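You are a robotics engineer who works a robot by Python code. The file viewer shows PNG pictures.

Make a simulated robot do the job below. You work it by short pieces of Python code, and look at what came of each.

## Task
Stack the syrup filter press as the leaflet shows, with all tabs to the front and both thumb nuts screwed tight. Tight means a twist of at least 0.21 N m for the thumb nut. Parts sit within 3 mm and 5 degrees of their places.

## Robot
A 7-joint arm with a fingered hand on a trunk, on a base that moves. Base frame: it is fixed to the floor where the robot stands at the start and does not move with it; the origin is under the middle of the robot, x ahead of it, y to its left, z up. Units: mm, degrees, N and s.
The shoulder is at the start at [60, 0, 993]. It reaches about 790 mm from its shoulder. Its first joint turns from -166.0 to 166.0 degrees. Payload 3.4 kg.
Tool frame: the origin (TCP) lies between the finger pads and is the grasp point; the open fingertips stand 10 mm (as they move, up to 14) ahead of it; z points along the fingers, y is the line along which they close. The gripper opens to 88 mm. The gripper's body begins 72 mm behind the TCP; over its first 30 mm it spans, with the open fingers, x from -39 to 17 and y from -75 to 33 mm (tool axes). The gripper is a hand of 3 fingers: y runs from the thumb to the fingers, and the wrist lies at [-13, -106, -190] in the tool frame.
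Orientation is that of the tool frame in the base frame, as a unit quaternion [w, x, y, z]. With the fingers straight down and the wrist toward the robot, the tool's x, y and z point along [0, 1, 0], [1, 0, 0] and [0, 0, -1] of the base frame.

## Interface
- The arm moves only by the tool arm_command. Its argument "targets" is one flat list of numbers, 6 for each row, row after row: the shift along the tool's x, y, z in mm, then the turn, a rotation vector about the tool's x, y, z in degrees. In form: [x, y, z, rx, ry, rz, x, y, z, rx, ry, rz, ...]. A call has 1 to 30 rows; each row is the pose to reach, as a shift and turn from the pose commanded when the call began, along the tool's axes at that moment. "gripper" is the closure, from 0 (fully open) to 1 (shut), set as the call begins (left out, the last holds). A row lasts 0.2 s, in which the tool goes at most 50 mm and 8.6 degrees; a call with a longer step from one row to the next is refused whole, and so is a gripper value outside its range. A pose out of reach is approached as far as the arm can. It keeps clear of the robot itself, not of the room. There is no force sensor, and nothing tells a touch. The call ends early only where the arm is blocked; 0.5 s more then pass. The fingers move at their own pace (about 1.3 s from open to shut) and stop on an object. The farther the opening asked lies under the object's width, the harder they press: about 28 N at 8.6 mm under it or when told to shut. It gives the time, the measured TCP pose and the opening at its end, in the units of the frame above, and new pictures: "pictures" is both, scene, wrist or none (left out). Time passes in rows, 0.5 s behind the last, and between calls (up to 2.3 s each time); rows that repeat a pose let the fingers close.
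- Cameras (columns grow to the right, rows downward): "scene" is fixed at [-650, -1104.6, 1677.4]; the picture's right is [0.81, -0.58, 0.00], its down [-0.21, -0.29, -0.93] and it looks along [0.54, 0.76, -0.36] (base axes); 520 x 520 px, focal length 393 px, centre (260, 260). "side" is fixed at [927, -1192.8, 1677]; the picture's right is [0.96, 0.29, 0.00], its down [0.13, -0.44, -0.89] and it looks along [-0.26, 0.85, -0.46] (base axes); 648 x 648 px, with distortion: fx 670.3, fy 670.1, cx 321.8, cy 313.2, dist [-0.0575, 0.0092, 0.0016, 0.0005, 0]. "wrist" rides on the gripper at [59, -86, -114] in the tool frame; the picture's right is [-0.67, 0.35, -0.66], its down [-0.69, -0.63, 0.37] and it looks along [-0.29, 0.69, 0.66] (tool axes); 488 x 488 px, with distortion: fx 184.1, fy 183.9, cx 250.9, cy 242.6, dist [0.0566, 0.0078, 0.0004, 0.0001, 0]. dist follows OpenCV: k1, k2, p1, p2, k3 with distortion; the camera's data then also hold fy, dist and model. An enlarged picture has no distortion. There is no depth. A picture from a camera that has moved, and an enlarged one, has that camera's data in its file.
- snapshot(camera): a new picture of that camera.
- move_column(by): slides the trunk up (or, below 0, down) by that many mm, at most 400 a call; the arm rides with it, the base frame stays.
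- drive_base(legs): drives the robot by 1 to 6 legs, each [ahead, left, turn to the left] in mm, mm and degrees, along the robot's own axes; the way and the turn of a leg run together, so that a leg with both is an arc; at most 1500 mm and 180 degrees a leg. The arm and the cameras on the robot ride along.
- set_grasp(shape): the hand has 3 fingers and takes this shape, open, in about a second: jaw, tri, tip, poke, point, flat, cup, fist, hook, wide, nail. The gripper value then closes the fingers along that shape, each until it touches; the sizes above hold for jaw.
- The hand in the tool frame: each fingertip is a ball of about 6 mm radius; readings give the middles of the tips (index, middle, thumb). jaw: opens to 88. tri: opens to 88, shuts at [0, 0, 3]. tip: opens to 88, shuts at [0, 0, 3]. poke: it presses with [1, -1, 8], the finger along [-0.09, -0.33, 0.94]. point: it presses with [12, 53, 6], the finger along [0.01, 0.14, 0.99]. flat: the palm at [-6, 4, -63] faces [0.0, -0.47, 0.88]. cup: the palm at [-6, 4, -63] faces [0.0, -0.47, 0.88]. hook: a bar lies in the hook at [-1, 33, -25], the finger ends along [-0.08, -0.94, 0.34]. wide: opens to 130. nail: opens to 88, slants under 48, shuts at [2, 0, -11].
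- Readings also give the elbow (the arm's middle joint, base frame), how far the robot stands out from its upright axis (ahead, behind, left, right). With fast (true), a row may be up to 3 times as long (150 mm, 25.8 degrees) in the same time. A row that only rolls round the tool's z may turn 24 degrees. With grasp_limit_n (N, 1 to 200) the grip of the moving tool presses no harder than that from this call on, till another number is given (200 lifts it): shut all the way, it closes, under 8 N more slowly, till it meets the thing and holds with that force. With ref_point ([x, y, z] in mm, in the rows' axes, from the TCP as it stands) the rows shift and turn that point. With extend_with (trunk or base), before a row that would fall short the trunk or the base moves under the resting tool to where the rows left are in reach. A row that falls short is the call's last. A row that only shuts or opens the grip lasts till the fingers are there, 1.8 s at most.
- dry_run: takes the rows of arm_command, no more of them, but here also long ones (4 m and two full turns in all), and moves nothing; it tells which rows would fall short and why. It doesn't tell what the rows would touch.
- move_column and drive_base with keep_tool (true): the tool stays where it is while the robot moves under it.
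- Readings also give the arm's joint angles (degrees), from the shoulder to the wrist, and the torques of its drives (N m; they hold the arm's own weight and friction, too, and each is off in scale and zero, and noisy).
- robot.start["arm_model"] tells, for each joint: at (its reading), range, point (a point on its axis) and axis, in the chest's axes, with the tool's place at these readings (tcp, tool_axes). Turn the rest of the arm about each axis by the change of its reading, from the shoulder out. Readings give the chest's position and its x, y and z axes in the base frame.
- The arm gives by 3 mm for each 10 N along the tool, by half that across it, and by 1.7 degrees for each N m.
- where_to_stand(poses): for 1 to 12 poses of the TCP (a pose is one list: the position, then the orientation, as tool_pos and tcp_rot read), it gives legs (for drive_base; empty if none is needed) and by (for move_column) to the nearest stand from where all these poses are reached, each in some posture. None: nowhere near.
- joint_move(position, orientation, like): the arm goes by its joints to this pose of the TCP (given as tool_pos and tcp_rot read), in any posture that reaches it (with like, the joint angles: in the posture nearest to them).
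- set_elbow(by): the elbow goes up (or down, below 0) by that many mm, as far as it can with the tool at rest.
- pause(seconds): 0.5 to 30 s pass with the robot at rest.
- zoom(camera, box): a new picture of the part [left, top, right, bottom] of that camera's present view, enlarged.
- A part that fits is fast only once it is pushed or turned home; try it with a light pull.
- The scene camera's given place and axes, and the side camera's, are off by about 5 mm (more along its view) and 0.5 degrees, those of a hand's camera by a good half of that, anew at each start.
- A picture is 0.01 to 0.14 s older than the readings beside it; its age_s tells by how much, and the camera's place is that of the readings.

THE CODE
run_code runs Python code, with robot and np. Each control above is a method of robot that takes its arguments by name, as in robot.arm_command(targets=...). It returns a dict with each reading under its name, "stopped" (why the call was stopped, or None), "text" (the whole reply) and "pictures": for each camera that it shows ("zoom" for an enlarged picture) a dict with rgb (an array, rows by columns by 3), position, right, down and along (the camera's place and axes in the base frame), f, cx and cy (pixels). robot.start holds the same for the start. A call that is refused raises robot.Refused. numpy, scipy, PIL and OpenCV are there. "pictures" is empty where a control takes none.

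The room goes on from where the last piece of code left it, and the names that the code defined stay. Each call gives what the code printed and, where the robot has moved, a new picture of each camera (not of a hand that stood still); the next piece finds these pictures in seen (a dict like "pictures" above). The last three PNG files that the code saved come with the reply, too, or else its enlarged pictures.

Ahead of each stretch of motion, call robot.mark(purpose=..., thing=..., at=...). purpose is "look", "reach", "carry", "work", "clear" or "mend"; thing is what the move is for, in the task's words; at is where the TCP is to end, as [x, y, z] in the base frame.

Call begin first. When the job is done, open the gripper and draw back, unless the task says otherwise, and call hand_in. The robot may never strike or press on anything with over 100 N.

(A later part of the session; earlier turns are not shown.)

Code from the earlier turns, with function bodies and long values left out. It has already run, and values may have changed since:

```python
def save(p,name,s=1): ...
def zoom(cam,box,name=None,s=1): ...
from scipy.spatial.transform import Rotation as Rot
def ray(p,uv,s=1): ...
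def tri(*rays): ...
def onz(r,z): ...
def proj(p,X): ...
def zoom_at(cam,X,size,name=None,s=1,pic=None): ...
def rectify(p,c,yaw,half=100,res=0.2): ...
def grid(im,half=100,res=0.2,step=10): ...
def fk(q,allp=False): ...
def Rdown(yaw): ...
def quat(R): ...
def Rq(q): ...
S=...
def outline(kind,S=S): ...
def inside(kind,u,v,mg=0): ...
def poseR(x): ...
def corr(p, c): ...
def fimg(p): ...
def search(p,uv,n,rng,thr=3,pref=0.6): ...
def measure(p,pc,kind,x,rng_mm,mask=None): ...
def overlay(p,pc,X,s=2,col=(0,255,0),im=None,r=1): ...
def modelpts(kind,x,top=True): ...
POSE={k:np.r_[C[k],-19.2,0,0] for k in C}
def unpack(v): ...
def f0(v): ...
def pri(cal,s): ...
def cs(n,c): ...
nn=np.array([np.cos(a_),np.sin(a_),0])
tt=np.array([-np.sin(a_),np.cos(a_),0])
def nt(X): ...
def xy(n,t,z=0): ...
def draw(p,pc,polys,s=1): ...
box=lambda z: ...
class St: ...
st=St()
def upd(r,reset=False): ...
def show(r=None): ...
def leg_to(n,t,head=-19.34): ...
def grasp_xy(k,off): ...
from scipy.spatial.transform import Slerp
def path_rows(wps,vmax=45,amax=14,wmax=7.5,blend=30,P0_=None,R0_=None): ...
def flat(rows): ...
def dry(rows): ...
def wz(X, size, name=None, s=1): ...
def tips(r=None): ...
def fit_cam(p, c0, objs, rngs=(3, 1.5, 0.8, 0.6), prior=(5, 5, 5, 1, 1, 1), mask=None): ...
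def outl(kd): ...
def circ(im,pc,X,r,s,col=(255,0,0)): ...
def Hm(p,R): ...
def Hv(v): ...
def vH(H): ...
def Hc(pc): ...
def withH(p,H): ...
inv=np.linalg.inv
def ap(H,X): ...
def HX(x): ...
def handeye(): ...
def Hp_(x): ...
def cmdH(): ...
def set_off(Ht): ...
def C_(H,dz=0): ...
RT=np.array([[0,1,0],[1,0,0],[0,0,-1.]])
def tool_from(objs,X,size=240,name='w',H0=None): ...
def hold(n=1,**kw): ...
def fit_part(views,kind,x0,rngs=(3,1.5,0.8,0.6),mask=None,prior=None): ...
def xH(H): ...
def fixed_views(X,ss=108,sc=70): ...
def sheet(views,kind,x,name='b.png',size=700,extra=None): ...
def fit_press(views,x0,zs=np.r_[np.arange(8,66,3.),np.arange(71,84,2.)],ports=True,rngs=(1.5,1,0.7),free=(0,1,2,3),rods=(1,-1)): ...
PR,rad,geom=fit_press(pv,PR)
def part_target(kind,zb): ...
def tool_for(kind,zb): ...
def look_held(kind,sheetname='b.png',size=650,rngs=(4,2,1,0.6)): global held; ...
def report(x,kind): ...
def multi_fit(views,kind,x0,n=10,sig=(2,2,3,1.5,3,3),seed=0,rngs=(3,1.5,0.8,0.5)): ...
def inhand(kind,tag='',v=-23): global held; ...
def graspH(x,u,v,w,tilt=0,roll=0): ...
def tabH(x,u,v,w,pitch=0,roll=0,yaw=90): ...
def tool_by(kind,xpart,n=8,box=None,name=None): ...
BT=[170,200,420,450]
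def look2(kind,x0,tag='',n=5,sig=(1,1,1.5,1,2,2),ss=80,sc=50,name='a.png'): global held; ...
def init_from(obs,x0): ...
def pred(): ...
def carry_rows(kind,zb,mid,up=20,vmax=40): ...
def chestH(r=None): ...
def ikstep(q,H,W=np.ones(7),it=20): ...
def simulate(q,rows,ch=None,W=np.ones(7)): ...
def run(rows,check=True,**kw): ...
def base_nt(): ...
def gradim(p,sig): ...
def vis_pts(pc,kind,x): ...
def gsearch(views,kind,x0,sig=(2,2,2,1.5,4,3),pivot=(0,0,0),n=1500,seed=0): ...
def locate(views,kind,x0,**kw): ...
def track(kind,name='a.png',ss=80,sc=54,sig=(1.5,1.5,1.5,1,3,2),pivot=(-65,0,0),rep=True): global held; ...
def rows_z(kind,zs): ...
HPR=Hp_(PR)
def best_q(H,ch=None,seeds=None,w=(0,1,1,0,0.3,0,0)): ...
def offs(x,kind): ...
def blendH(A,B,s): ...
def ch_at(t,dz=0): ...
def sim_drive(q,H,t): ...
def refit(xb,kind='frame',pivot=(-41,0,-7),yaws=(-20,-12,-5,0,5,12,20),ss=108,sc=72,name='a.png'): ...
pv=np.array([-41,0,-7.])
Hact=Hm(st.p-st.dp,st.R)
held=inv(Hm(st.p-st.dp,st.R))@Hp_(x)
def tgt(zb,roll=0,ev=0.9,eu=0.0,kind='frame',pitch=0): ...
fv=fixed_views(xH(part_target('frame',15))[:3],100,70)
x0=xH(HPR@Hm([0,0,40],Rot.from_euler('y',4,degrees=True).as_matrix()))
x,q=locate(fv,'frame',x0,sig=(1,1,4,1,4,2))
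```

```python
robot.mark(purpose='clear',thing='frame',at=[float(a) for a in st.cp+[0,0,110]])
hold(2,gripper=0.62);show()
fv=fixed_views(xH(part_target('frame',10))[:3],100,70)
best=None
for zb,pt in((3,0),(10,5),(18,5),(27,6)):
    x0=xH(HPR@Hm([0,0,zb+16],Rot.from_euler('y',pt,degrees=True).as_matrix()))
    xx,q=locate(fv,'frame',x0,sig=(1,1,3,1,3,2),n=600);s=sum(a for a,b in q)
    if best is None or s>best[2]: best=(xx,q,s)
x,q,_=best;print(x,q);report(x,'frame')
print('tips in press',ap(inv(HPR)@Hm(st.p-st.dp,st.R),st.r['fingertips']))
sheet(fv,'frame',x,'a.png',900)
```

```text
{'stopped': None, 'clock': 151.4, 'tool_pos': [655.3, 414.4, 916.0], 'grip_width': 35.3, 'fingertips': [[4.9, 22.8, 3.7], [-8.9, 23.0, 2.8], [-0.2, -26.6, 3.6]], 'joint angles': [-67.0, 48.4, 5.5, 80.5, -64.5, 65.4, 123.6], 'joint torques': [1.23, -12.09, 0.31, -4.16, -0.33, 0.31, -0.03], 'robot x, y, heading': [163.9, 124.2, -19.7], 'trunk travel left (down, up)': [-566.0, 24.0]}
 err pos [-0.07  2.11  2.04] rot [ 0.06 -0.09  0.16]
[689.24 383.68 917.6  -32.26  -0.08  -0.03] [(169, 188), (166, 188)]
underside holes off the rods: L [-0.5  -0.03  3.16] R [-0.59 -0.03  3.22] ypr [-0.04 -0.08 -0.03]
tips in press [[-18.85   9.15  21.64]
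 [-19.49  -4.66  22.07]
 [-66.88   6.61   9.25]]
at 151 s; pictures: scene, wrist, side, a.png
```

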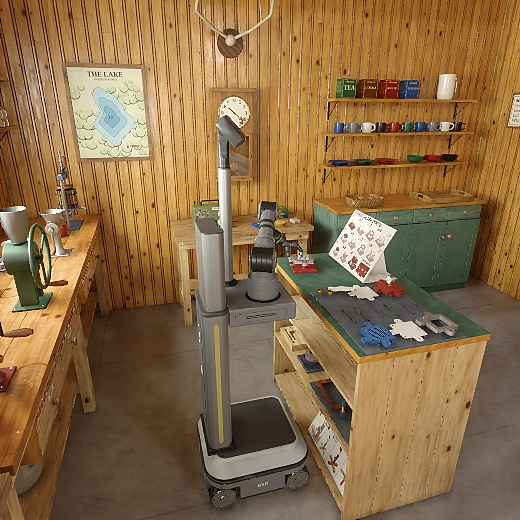

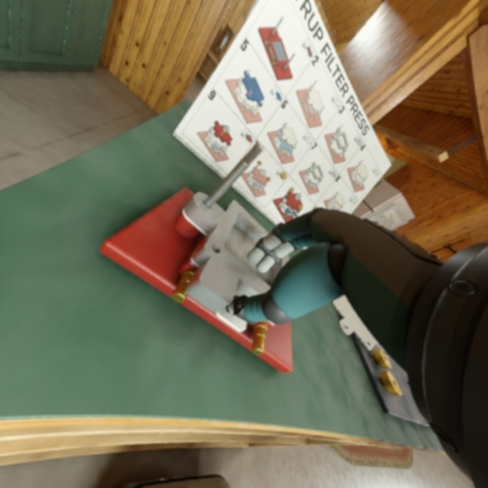

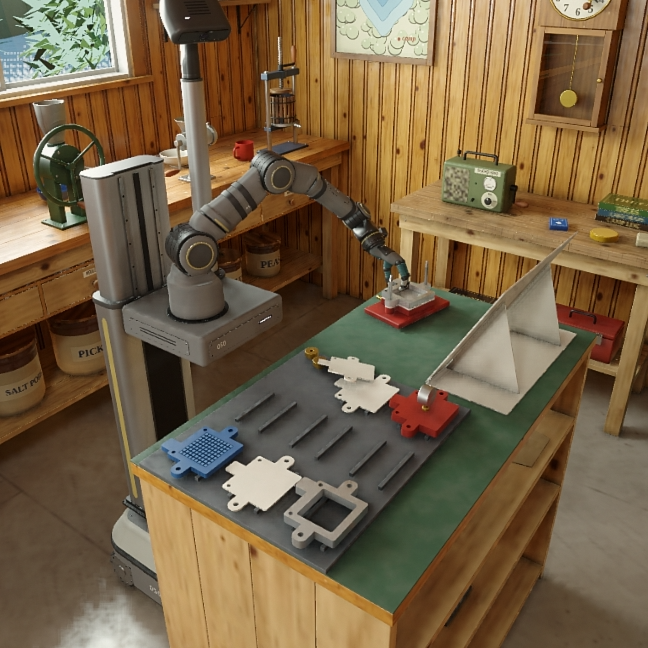

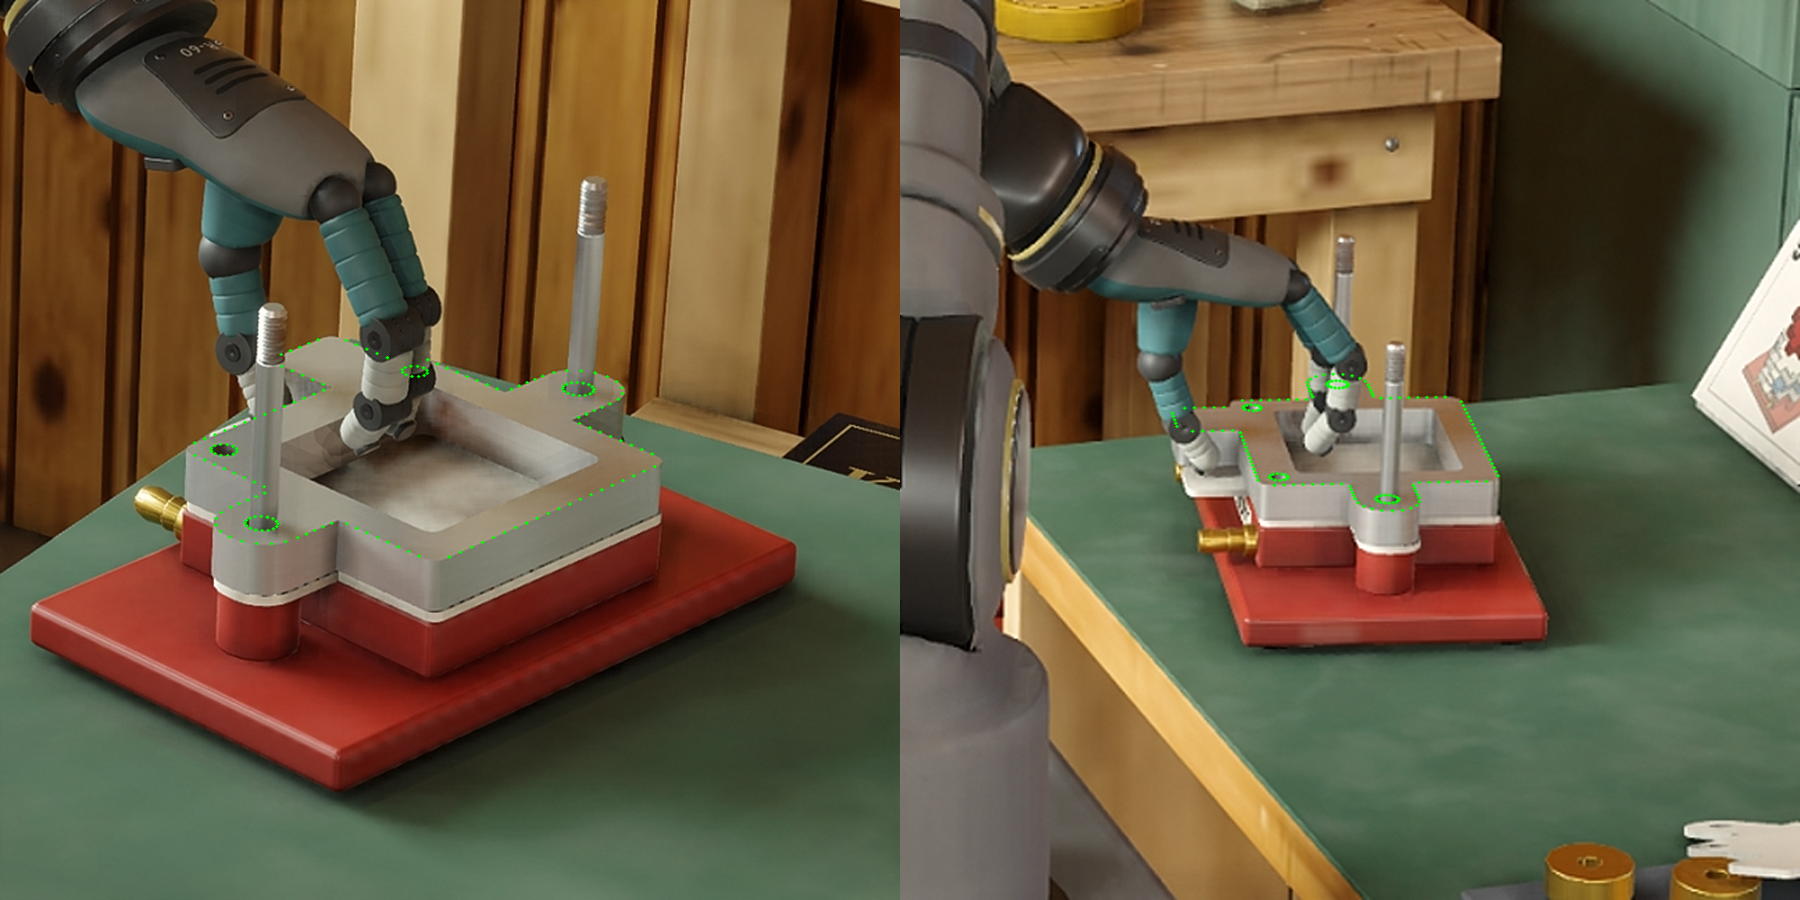

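```python
fvp=fixed_views(np.array(POSE['p3'][:3]),130,90)
xp3,q=fit_part(fvp,'paper',np.array(POSE['p3']),(2,1,0.7,0.5));print(xp3,xp3-POSE['p3'],q)
TS=65
Gp=tabH(POSE['p3'],-68.5,0.6,1.2)
shift=(base_nt()[1]-TS)*tt
pe,Re=C_(Gp,45);pe=pe+shift
Rm=Slerp([0,1],Rot.from_matrix([st.cR,Re]))
for mid,s in(((640,330,1010),0.6),((660,300,1010),0.7),((620,330,1010),0.75)):
    rows=path_rows([(st.cp+[0,0,108],st.cR),(xy(*mid),Rm(s).as_matrix()),(pe,Re)],blend=60,vmax=46,amax=14,wmax=8)
    sm=simulate(st.r['joint angles'],rows);print(len(rows));print(sm[::2]);print(sm[-1])
```

```text
[ 569.89 -367.76  882.68  -19.35   -0.03    0.01] [ 0.03 -0.03  0.02 -0.01 -0.03  0.01] [(219, 234), (224, 229)]
22
[[ -66.8    46.9     5.8    80.67  -63.87   66.26  122.3     0.  ]
 [ -65.64   39.61    7.09   80.21  -61.23   70.24  115.08    0.01]
 [ -58.64   25.9     6.95   95.6   -63.91   57.08  106.35    0.  ]
 [ -47.53   14.27    3.56  111.75  -68.72   33.13   93.52    0.  ]
 [ -27.95    9.75    5.7   117.25  -49.93   10.53   52.89    0.  ]
 [  36.11   23.38   59.59  112.07  -13.77   13.93  -15.97    0.  ]
 [  55.06   41.04   72.28  106.34  -17.34   27.57  -40.04    0.  ]
 [  66.67   52.7    75.96  102.31  -20.04   41.56  -58.5     0.  ]
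 [  71.43   61.57   75.     92.41  -22.58   57.96  -75.07    0.  ]
 [  70.72   68.7    72.09   76.54  -25.66   75.39  -91.01    0.  ]
 [  66.2    74.21   69.18   58.77  -29.04   89.52 -104.11    0.  ]]
[  64.68   75.48   68.51   54.16  -29.89   92.58 -107.06    0.  ]
22
[[ -66.79   46.83    5.82   80.67  -63.84   66.29  122.24    0.  ]
 [ -65.56   39.3     7.12   80.24  -61.14   70.35  114.8     0.01]
 [ -58.02   25.1     6.9    96.7   -64.25   55.6   105.54    0.  ]
 [ -46.52   13.8     3.5   112.17  -68.42   31.07   91.24    0.  ]
 [ -21.23   10.13   11.5   116.63  -41.12    9.65   40.93    0.  ]
 [  37.59   26.27   61.46  109.91  -13.23   16.52  -20.79    0.  ]
 [  49.16   45.77   70.28   97.03  -17.51   35.6   -45.8     0.  ]
 [  59.82   54.3    73.29   93.81  -18.76   47.62  -62.36    0.  ]
 [  66.54   61.39   72.83   86.96  -20.83   61.39  -77.75    0.  ]
 [  68.08   67.89   70.16   73.9   -23.93   76.67  -92.74    0.  ]
 [  65.39   73.3    67.31   58.27  -27.27   89.4  -105.06    0.  ]]
[  64.28   74.56   66.65   54.16  -28.09   92.18 -107.79    0.  ]
24
[[ -66.8    46.9     5.8    80.67  -63.87   66.26  122.3     0.  ]
 [ -65.69   39.67    7.11   80.1   -61.21   70.33  115.06    0.01]
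 [ -59.74   26.83    7.45   94.16  -63.56   58.55  106.59    0.  ]
 [ -50.37   15.33    5.31  110.14  -67.94   36.95   95.21    0.  ]
 [ -37.65    8.92    3.56  117.95  -59.53   15.27   67.68    0.  ]
 [  20.92   13.32   50.16  117.32   -3.78   10.61  -13.97    0.  ]
 [  44.13   30.8    67.73  108.99   -4.78   24.25  -41.62    0.  ]
 [  53.46   42.36   71.03  102.54   -8.42   38.18  -58.59    0.  ]
 [  63.16   49.6    71.46   99.18  -10.95   49.03  -72.39    0.  ]
 [  67.78   56.55   68.88   90.45  -14.36   61.8   -85.04    0.  ]
 [  67.8    63.78   65.03   75.76  -18.35   76.02  -97.44    0.  ]
 [  64.23   70.35   61.78   58.67  -21.94   88.32 -107.72    0.  ]]
[  62.94   71.94   61.09   54.16  -22.75   91.11 -110.03    0.  ]
at 151 s; pictures: 473_zoom.png, 474_zoom.png
```

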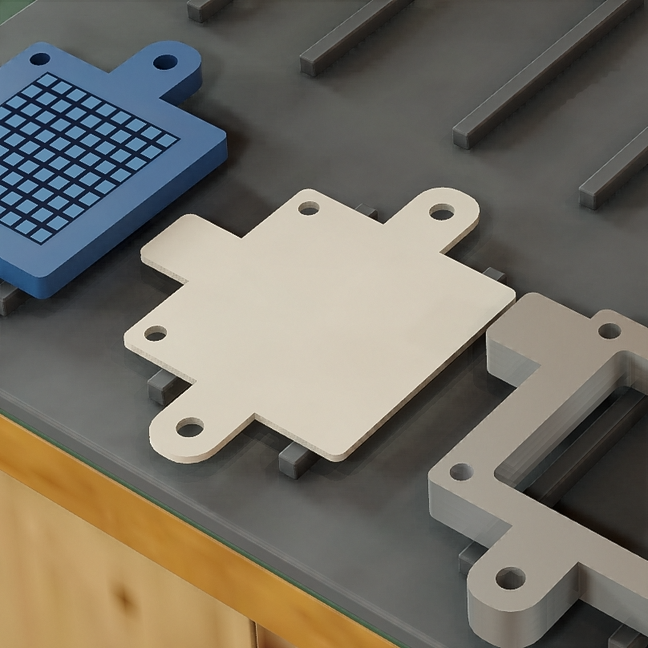

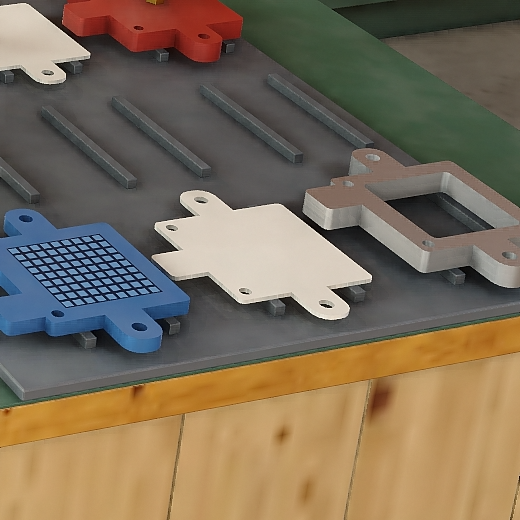

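```python
def Rtab(yaw,tilt=0):  # hand heading in the table's axes
    return Rot.from_euler('z',-19.34+yaw,degrees=True).as_matrix()@Rot.from_euler('y',-tilt,degrees=True).as_matrix()@RT
print(np.degrees(Rot.from_matrix(Rtab(90).T@Re).magnitude()))
for m1,y1,t1,m2,y2 in(((600,480,1050),35,-12,(630,200,1000),85),((620,450,1040),30,-15,(640,200,990),80),((640,400,1030),25,-18,(640,150,980),75)):
    rows=path_rows([(st.cp+[0,0,108],st.cR),(xy(*m1),Rtab(y1,t1)),(xy(*m2),Rtab(y2,-4)),(pe,Re)],blend=60,vmax=46,amax=14,wmax=8)
    sm=simulate(st.r['joint angles'],rows,W=np.array([1,1,3,1,1,1,1.]));print(len(rows));print(sm[::2]);print(sm[-1])
```

```text
0.007787334078631942
24
[[ -66.9    46.83    5.66   80.67  -63.74   66.23  122.22    0.  ]
 [ -66.21   39.51    6.34   79.79  -60.62   70.26  114.51    0.01]
 [ -58.69   29.4     7.48   86.75  -56.72   60.18   98.13    0.  ]
 [ -46.38   23.3     9.29   91.28  -45.58   46.55   71.2     0.  ]
 [ -32.38   23.4    13.23   87.5   -25.26   42.76   34.24    0.  ]
 [ -18.9    26.29   17.65   82.09   -7.73   47.52   -0.33    0.  ]
 [  -1.04   22.73   22.1    90.97   10.13   45.03  -38.76    0.  ]
 [  14.78   25.52   24.55   91.34   21.18   53.01  -73.27    0.  ]
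 [  25.83   33.66   24.93   83.66   21.31   66.32  -98.05    0.  ]
 [  35.31   39.06   23.81   80.12   19.73   72.25 -109.81    0.  ]
 [  43.01   47.5    22.35   71.2    16.31   79.54 -119.12    0.  ]
 [  47.01   57.16   21.2    57.89   12.97   87.6  -124.75    0.  ]]
[  47.55   59.61   20.98   54.17   12.27   89.66 -125.74    0.  ]
24
[[ -66.9    46.86    5.66   80.67  -63.75   66.22  122.24    0.  ]
 [ -66.18   39.56    6.32   79.91  -60.68   70.15  114.64    0.01]
 [ -57.7    29.19    7.43   87.13  -55.94   59.91   97.78    0.  ]
 [ -43.67   23.54    9.26   91.13  -43.05   46.61   68.75    0.  ]
 [ -28.47   25.28   13.22   85.37  -22.43   45.14   30.82    0.  ]
 [ -15.17   28.81   17.13   79.85   -7.47   49.81   -1.66    0.  ]
 [   1.13   25.7    21.49   88.52    7.82   45.86  -36.84    0.  ]
 [  15.89   28.31   24.66   89.35   18.7    51.48  -69.81    0.  ]
 [  26.84   35.39   25.83   83.32   20.63   63.01  -94.93    0.  ]
 [  36.25   40.28   25.     79.97   19.25   69.78 -107.28    0.  ]
 [  43.87   48.3    23.7    70.97   15.59   78.41 -117.56    0.  ]
 [  47.72   57.51   22.62   57.82   11.9    87.34 -124.04    0.  ]]
[  48.21   59.84   22.41   54.17   11.13   89.55 -125.23    0.  ]
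23
[[ -66.9    46.88    5.66   80.67  -63.76   66.21  122.26    0.  ]
 [ -66.15   39.57    6.31   80.1   -60.74   70.01  114.8     0.01]
 [ -56.51   28.26    7.31   88.64  -55.32   59.26   97.8     0.  ]
 [ -40.19   22.41    8.94   93.07  -40.48   45.68   66.23    0.  ]
 [ -23.12   25.66   12.66   85.55  -18.92   46.42   26.26    0.  ]
 [  -9.47   29.78   15.97   79.81   -5.77   51.35   -5.15    0.  ]
 [   6.28   26.73   20.03   88.51    8.26   46.86  -39.07    0.  ]
 [  20.77   29.3    23.18   89.39   18.76   51.63  -71.36    0.  ]
 [  31.79   36.44   24.48   83.27   21.11   62.53  -96.47    0.  ]
 [  40.28   43.49   23.76   76.44   18.54   71.89 -109.93    0.  ]
 [  46.31   53.32   22.67   63.87   13.97   82.88 -120.73    0.  ]
 [  48.07   59.79   22.1    54.17   11.38   89.57 -125.34    0.  ]]
[  48.07   59.79   22.1    54.17   11.38   89.57 -125.34    0.  ]
at 151 s; pictures: none, as the robot has not moved
```

```python
rows=path_rows([(st.cp+[0,0,108],st.cR),(xy(600,480,1050),Rtab(35,-12)),(xy(630,200,1000),Rtab(85,-4)),(pe,Re)],blend=60,vmax=46,amax=14,wmax=8)
robot.mark(purpose='reach',thing='paper',at=[float(a) for a in C_(Gp)[0]])
run(rows,gripper=0.57);show()
r=robot.drive_base(legs=[leg_to(114,TS)]);upd(r,True);show();print(base_nt(),st.p-C_(Gp)[0])
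```

```text
{'stopped': None, 'clock': 156.8, 'tool_pos': [540.3, -240.8, 928.7], 'grip_width': 36.3, 'fingertips': [[5.1, 24.5, 3.2], [-9.5, 24.9, 2.8], [-0.3, -24.4, 3.3]], 'joint angles': [55.8, 64.2, 40.6, 53.7, -4.1, 89.4, -118.1], 'joint torques': [0.5, -14.09, 2.75, -4.16, 0.57, 0.44, 0.0], 'robot x, y, heading': [163.9, 124.2, -19.7], 'trunk travel left (down, up)': [-566.0, 24.0]}
 err pos [ 1.33 -0.85  1.6 ] rot [0.02 0.11 0.12]
{'stopped': None, 'clock': 158.2, 'tool_pos': [506.1, -341.4, 927.4], 'grip_width': 36.3, 'fingertips': [[5.1, 24.5, 3.2], [-9.5, 24.9, 2.8], [-0.3, -24.4, 3.3]], 'joint angles': [55.7, 64.2, 40.6, 53.6, -4.1, 89.4, -118.1], 'joint torques': [0.71, -14.05, 2.71, -4.32, 0.48, 0.4, 0.0], 'robot x, y, heading': [130.8, 30.1, -19.0], 'trunk travel left (down, up)': [-567.0, 23.0]}
 err pos [0. 0. 0.] rot [0. 0. 0.]
[113.45  71.72   0.  ] [ 2.39 -0.99 45.3 ]
at 158 s; pictures: scene, wrist, side
```

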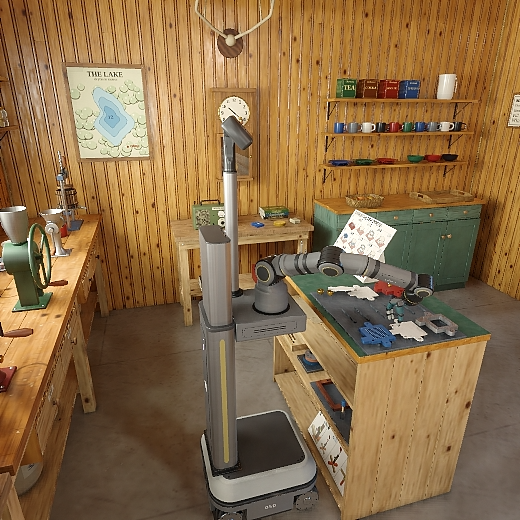

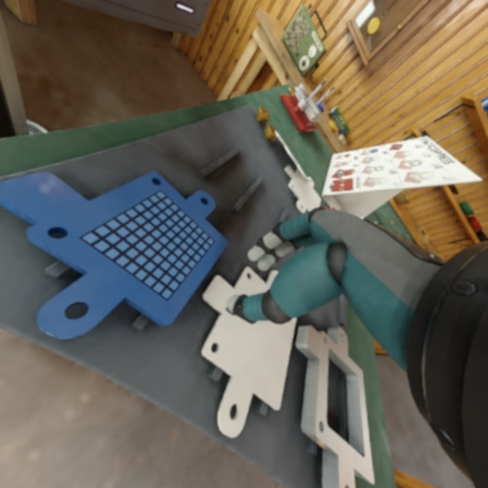

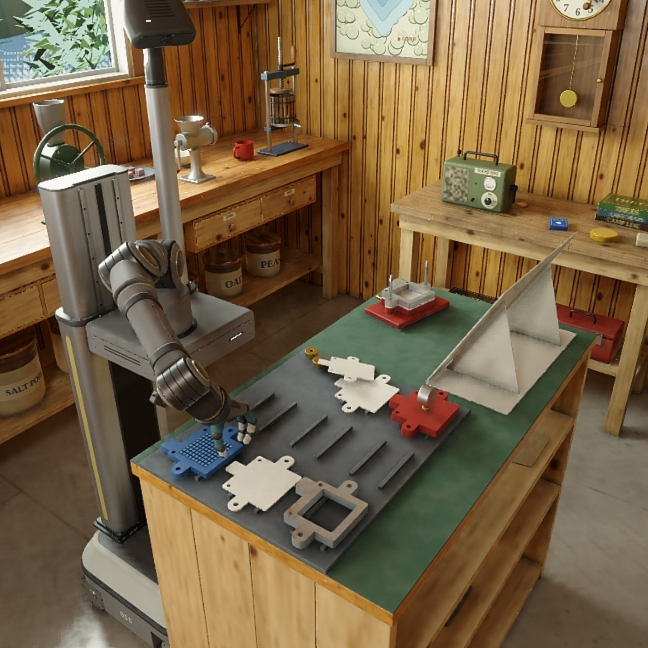

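```python
POSE['p3']=xp3*[1,1,1,1,0,0]
Ht,pc=tool_by('paper',POSE['p3'],box=BT,name='b.png')
Hb,pc=tool_by('blue',np.array(POSE['blue']),box=[0,110,250,360],name='a.png')
print(ap(inv(Hp_(POSE['p3']))@Ht,st.r['fingertips']))
fv=fixed_views(st.p,60,50)
Hn=Hm(st.cp-st.dp,st.cR)
ims=[]
for pc in fv:
    s=800/pc['rgb'].shape[0];im=overlay(pc,pc,ap(Ht,st.r['fingertips']),s,r=3);overlay(pc,pc,ap(Hn,st.r['fingertips']),s,(255,0,255),im,r=2);ims.append(im)
save(np.hstack(ims),'c.png')
```

```text
fit [(118, 155)] offset [-3.13  1.6  -1.71] [-0.03  0.29 -0.05]
fit [(157, 160)] offset [-2.23  2.18 -3.08] [-0.18 -0.08 -0.06]
[[-70.7   27.72  43.25]
 [-56.1   28.22  43.69]
 [-64.95 -21.14  43.08]]
at 158 s; pictures: b.png, a.png, c.png
```

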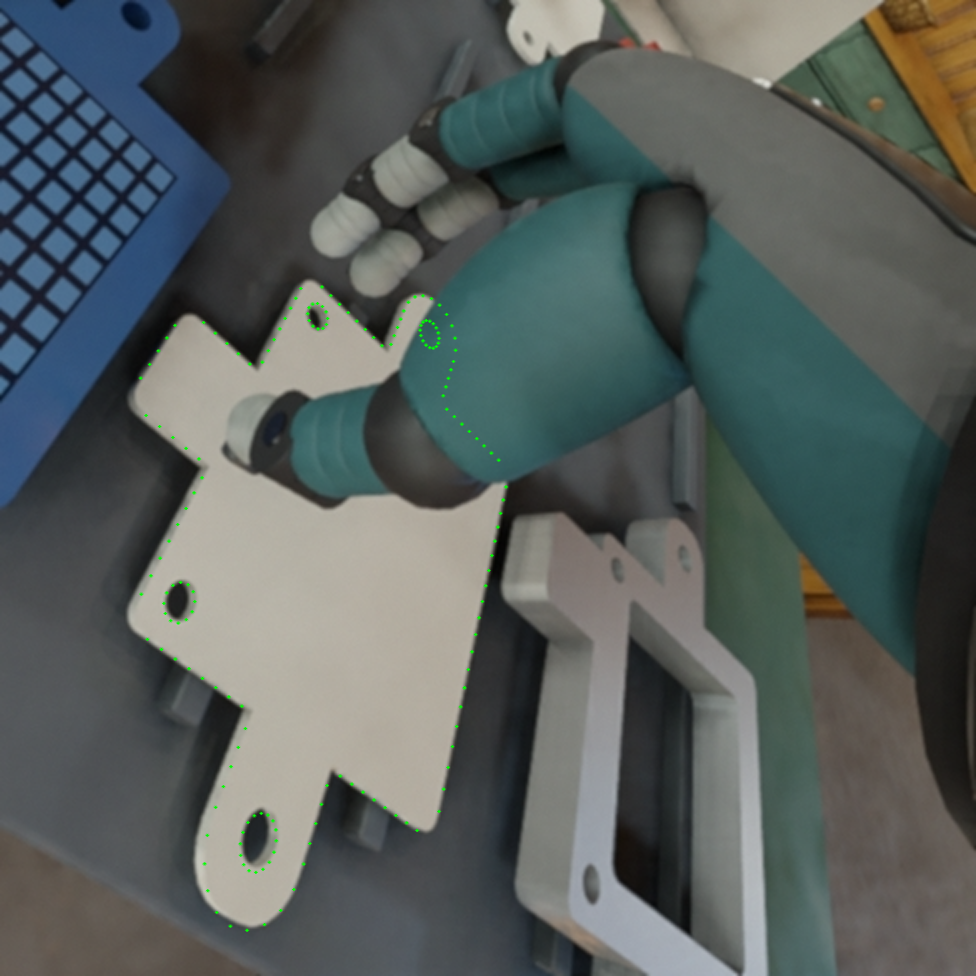

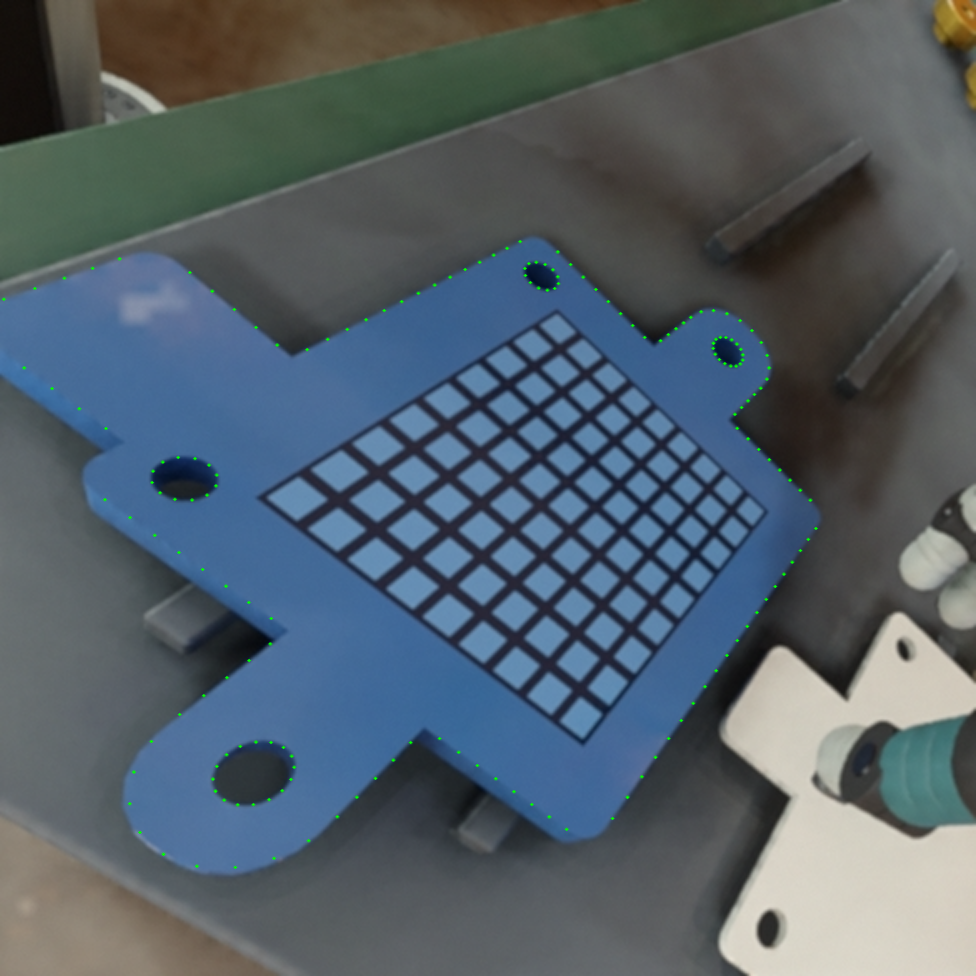

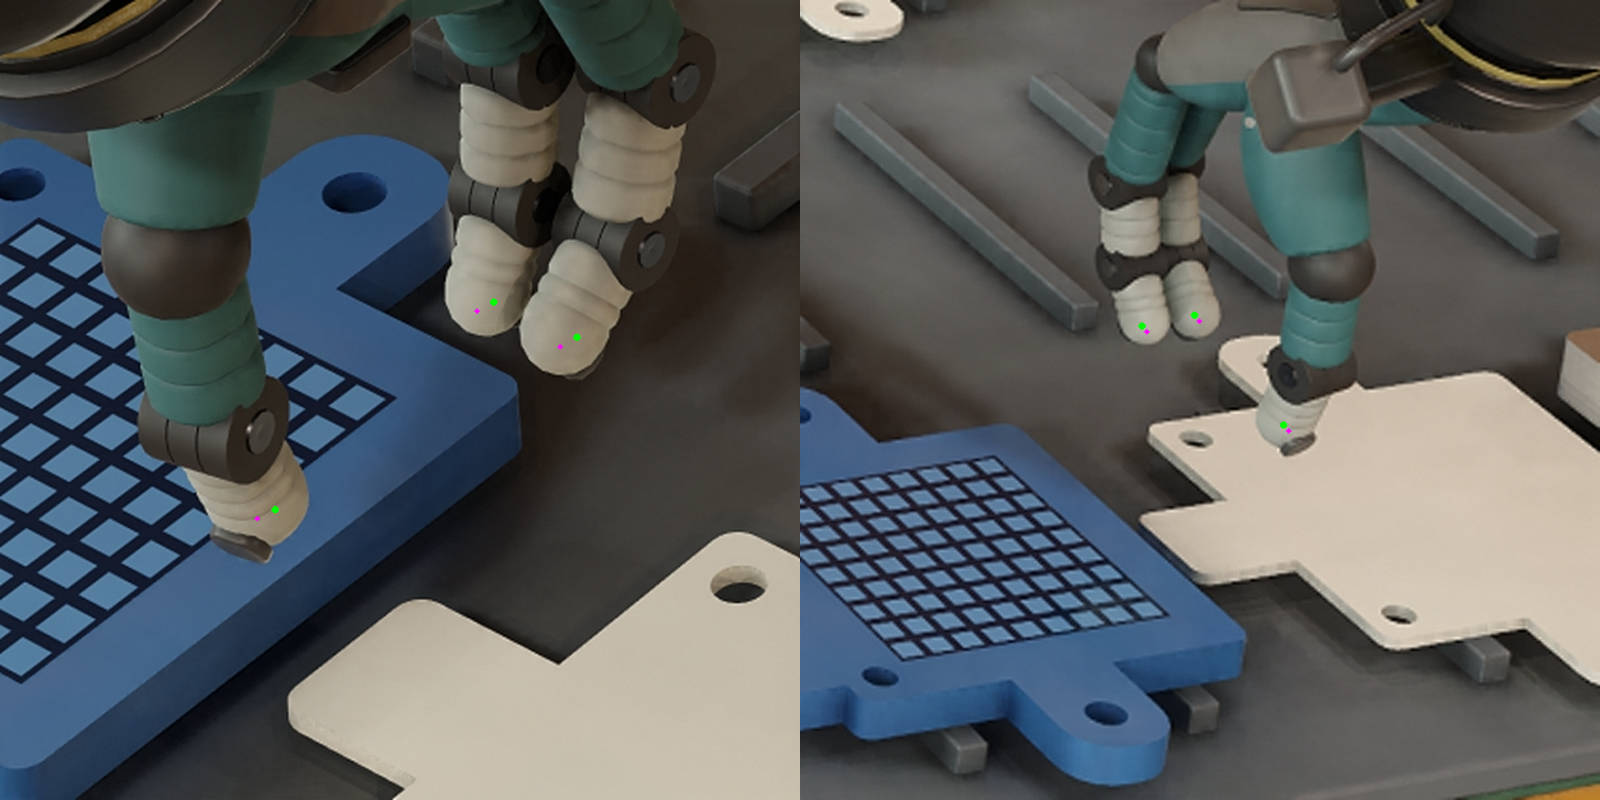

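```python
st.dp=np.array([-2.6,2.2,-2.3])
Gp=tabH(POSE['p3'],-68.0,0.4,1.2);G2=tabH(POSE['p3'],-65.6,0.4,1.2)
run([C_(Gp,33),C_(Gp,17),C_(Gp,6),C_(Gp,1),C_(G2,0)]);show()
Ht,pc=tool_by('paper',POSE['p3'],box=BT,name='b.png')
print(ap(inv(Hp_(POSE['p3']))@Ht,st.r['fingertips']))
print(ap(inv(Hp_(POSE['p3']))@Hm(st.p-st.dp,st.R),st.r['fingertips']))
fv=fixed_views(st.p,60,50)
ims=[]
for pc in fv:
    s=800/pc['rgb'].shape[0];im=overlay(pc,pc,ap(Ht,st.r['fingertips']),s,r=3);overlay(pc,pc,modelpts('paper',POSE['p3']),s,(255,0,255),im,r=1);ims.append(im)
save(np.hstack(ims),'c.png')
```

```text
{'stopped': None, 'clock': 160.3, 'tool_pos': [505.5, -340.5, 882.5], 'grip_width': 36.3, 'fingertips': [[5.1, 24.5, 3.2], [-9.5, 24.9, 2.8], [-0.3, -24.4, 3.3]], 'joint angles': [55.5, 68.8, 39.0, 54.0, -5.1, 84.9, -120.2], 'joint torques': [1.15, -15.05, 2.57, -3.92, 0.49, 0.32, -0.06], 'robot x, y, heading': [130.8, 30.2, -19.0], 'trunk travel left (down, up)': [-567.0, 23.0]}
 err pos [-0.03  2.94  0.92] rot [ 0.02  0.11 -0.1 ]
fit [(97, 132)] offset [-2.38  0.7  -1.79] [-0.12  0.18 -0.17]
[[-71.47  26.24  -2.45]
 [-56.87  26.68  -2.01]
 [-65.93 -22.65  -2.68]]
[[-71.67  27.67  -1.08]
 [-57.06  28.05  -0.71]
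 [-66.35 -21.24  -1.18]]
at 160 s; pictures: scene, wrist, side, b.png, c.png
```

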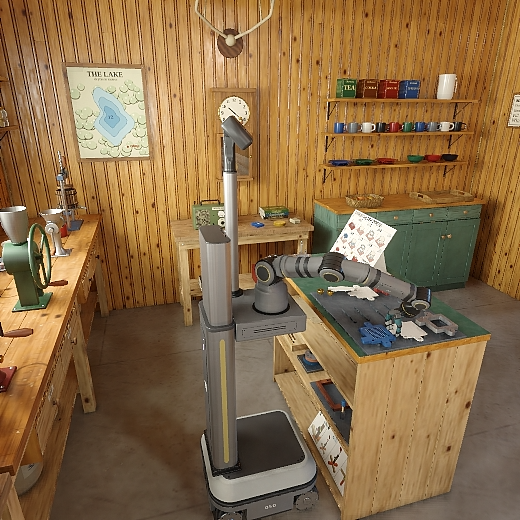

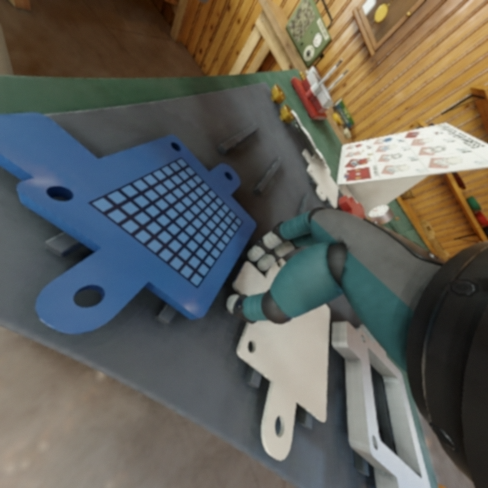

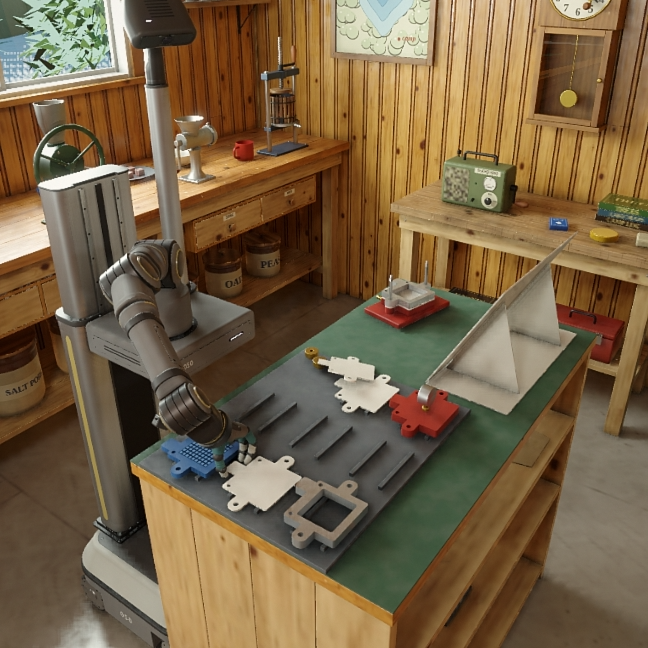

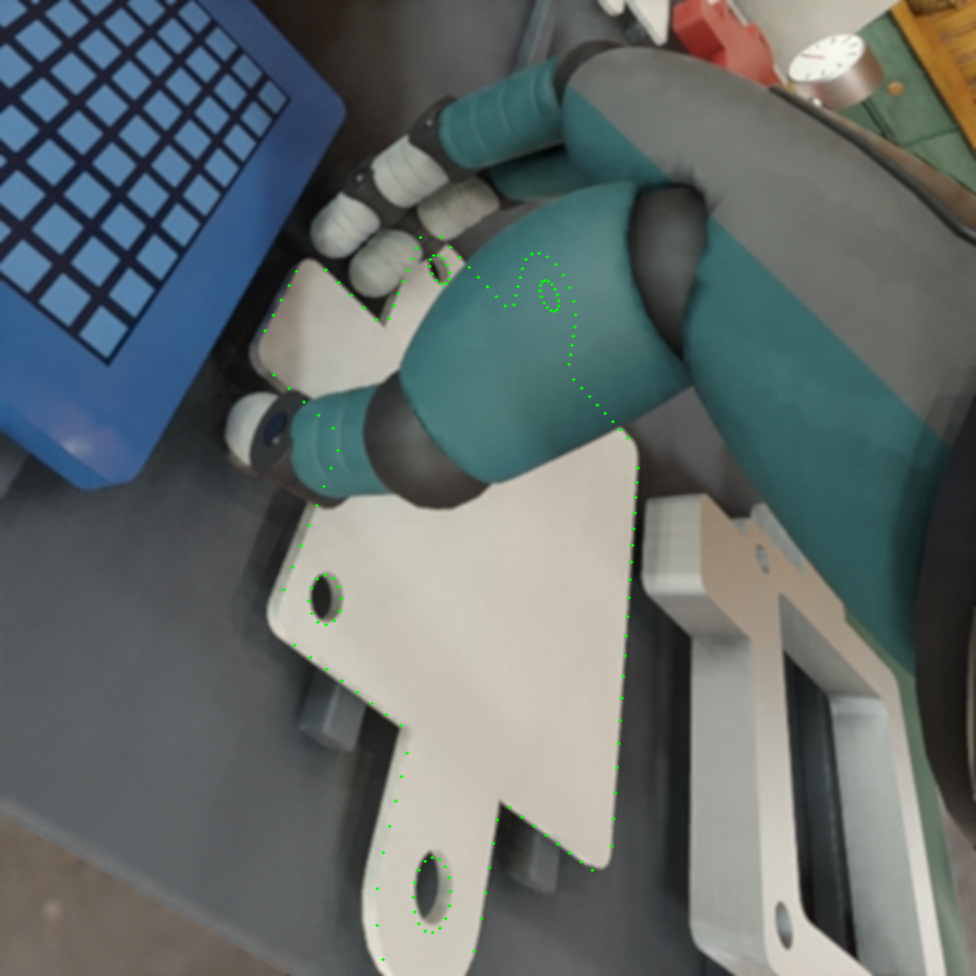

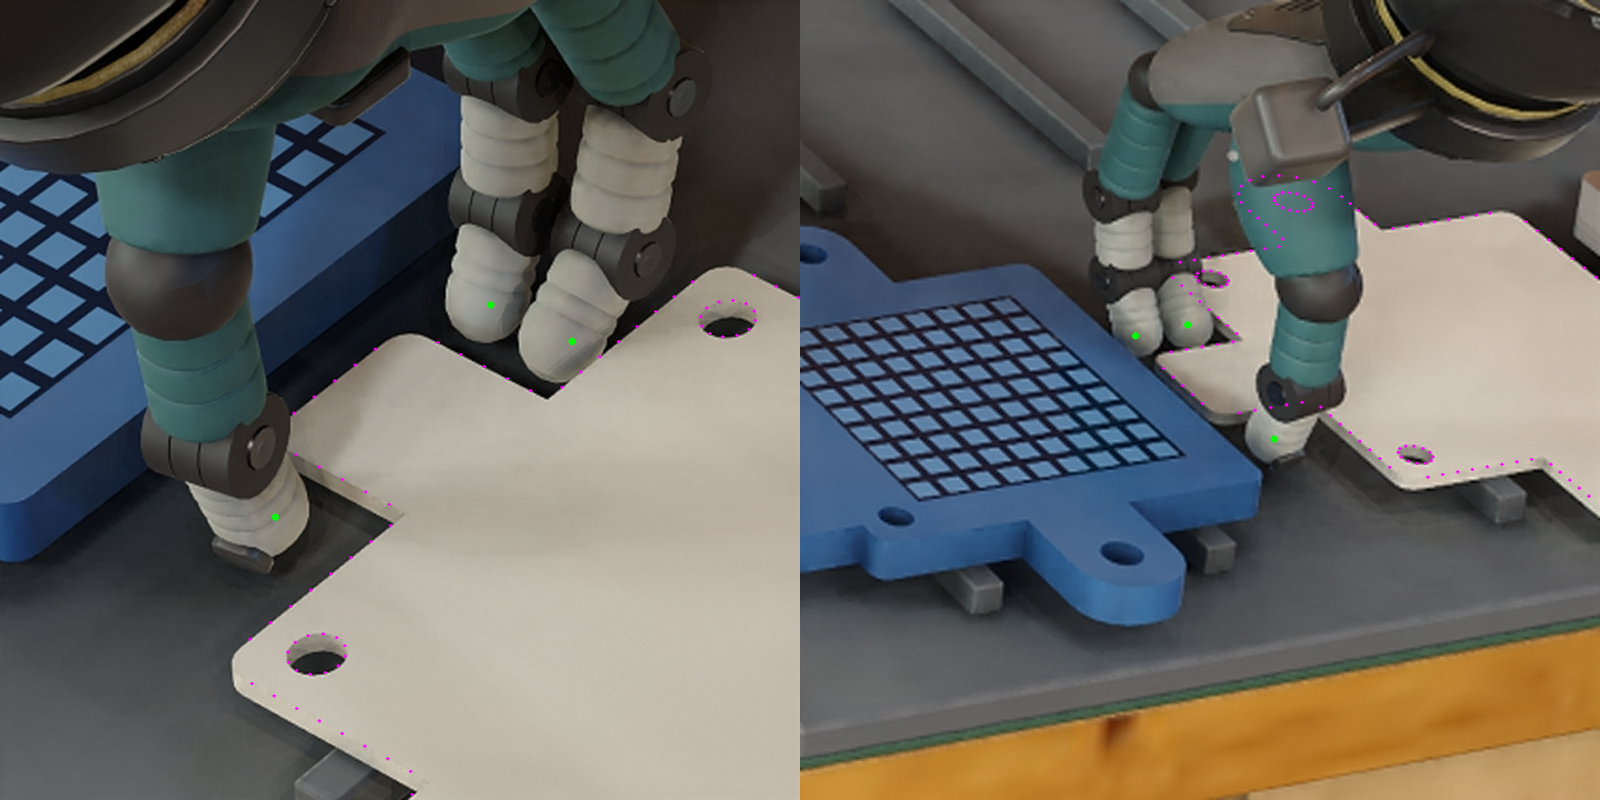

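```python
v_=Hp_(POSE['p3'])[:3,1]
run([(st.cp-2.0*v_,st.cR)]*3,gripper=0.85,grasp_limit_n=15);show()
def actual(): return Hm(st.p-st.dp,st.R)
def track2(kind,pivot,sig=(1.5,1.5,1.5,1,3,2),ss=108,sc=72,name='a.png',rep=True,x0=None):
    global held
    x0=xH(actual()@held) if x0 is None else x0;fv=fixed_views(x0[:3],ss,sc)
    x,q=locate(fv,kind,x0,sig=sig,pivot=pivot)
    held=inv(actual())@Hp_(x)
    print(st.r['clock'],'part',x,'vs expected',x-x0,q,'tips',ap(inv(held),st.r['fingertips']).ravel())
    if rep: report(x,kind)
    if name: sheet(fv,kind,x,name,900)
    return x,fv
held=inv(actual())@Hp_(POSE['p3'])
x,fv=track2('paper',(-65,0,0),sig=(1,1.5,1,1,1,1),ss=130,sc=90,rep=False)
def droop(deg,pv=(-65,0,-1.5)):
    global held
    pv=np.array(pv,float);held=held@Hm(pv,Rot.from_euler('y',deg,degrees=True).as_matrix())@Hm(-pv,np.eye(3))
held0=held.copy();droop(5)
Hh=tool_for('paper',96);ph,Rh=C_(Hh)
rows=path_rows([(st.cp+[0,0,70],st.cR),(xy(600,50,1020),Rtab(88)),(ph+[0,0,26]-60*tt+15*nn,Rh),(ph+[0,0,22],Rh),(ph,Rh)],blend=60,amax=12,vmax=44)
print(len(rows));dry(rows);print(simulate(st.r['joint angles'],rows,W=np.array([1,1,3,1,1,1,1.]))[::3])
print([np.round(ap(inv(HPR)@Hm(p-st.dp,R)@held,[0,81,-3])).tolist() for p,R in rows])
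```

```text
{'stopped': None, 'clock': 161.4, 'tool_pos': [504.7, -342.5, 881.9], 'grip_width': 21.1, 'fingertips': [[4.6, 8.4, -0.3], [-9.5, 13.3, 1.5], [1.2, -4.4, -2.0]], 'joint angles': [55.3, 69.0, 38.9, 53.2, -5.2, 85.4, -120.3], 'joint torques': [0.81, -14.38, 2.45, -3.99, 0.41, 0.37, -0.01], 'robot x, y, heading': [130.8, 30.2, -19.0], 'trunk travel left (down, up)': [-567.0, 23.0]}
 err pos [-0.17  2.83  0.32] rot [ 0.02  0.11 -0.1 ]
161.4 part [ 568.82 -372.84  886.2   -18.05   -6.5    -0.15] vs expected [-1.06 -5.09  3.52  1.3  -6.5  -0.15] [(210, 221), (156, 187)] tips [-71.34  16.18   6.47 -57.43  20.75   3.05 -68.08   3.3    7.77]
24
every row is in reach
fingertips at the last pose, as now bent (base frame): [[636.0, 440.0, 1002.0], [648.0, 435.0, 1001.0], [633.0, 431.0, 1005.0]]
[[  55.64   67.92   39.05   53.06   -4.84   86.63 -120.26    0.  ]
 [  56.34   55.5    40.97   62.94    0.48   86.68 -114.66    0.  ]
 [  52.4    40.35   44.29   82.16    9.47   75.27 -105.21    0.  ]
 [  45.43   28.25   47.65   96.56   18.54   63.44  -96.11    0.  ]
 [  33.37   20.75   50.47  105.61   24.79   50.25  -83.91    0.  ]
 [  13.11   22.34   49.62  103.4    18.07   38.43  -61.24    0.  ]
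 [ -13.59   31.02   42.04   89.75   -1.16   33.94  -30.64    0.  ]
 [ -37.6    46.36   34.76   63.62  -17.15   40.4   -10.22    0.  ]]
[[283.0, -628.0, -10.0], [283.0, -628.0, 13.0], [282.0, -620.0, 42.0], [277.0, -590.0, 61.0], [270.0, -551.0, 75.0], [264.0, -512.0, 88.0], [257.0, -473.0, 101.0], [248.0, -435.0, 111.0], [235.0, -397.0, 116.0], [218.0, -361.0, 118.0], [200.0, -324.0, 118.0], [182.0, -288.0, 119.0], [165.0, -251.0, 119.0], [147.0, -215.0, 120.0], [129.0, -179.0, 120.0], [111.0, -142.0, 120.0], [93.0, -106.0, 121.0], [75.0, -70.0, 121.0], [57.0, -33.0, 121.0], [39.0, 3.0, 122.0], [21.0, 39.0, 121.0], [6.0, 70.0, 119.0], [0.0, 81.0, 108.0], [0.0, 81.0, 96.0]]
at 162 s; pictures: scene, wrist, side, a.png
```

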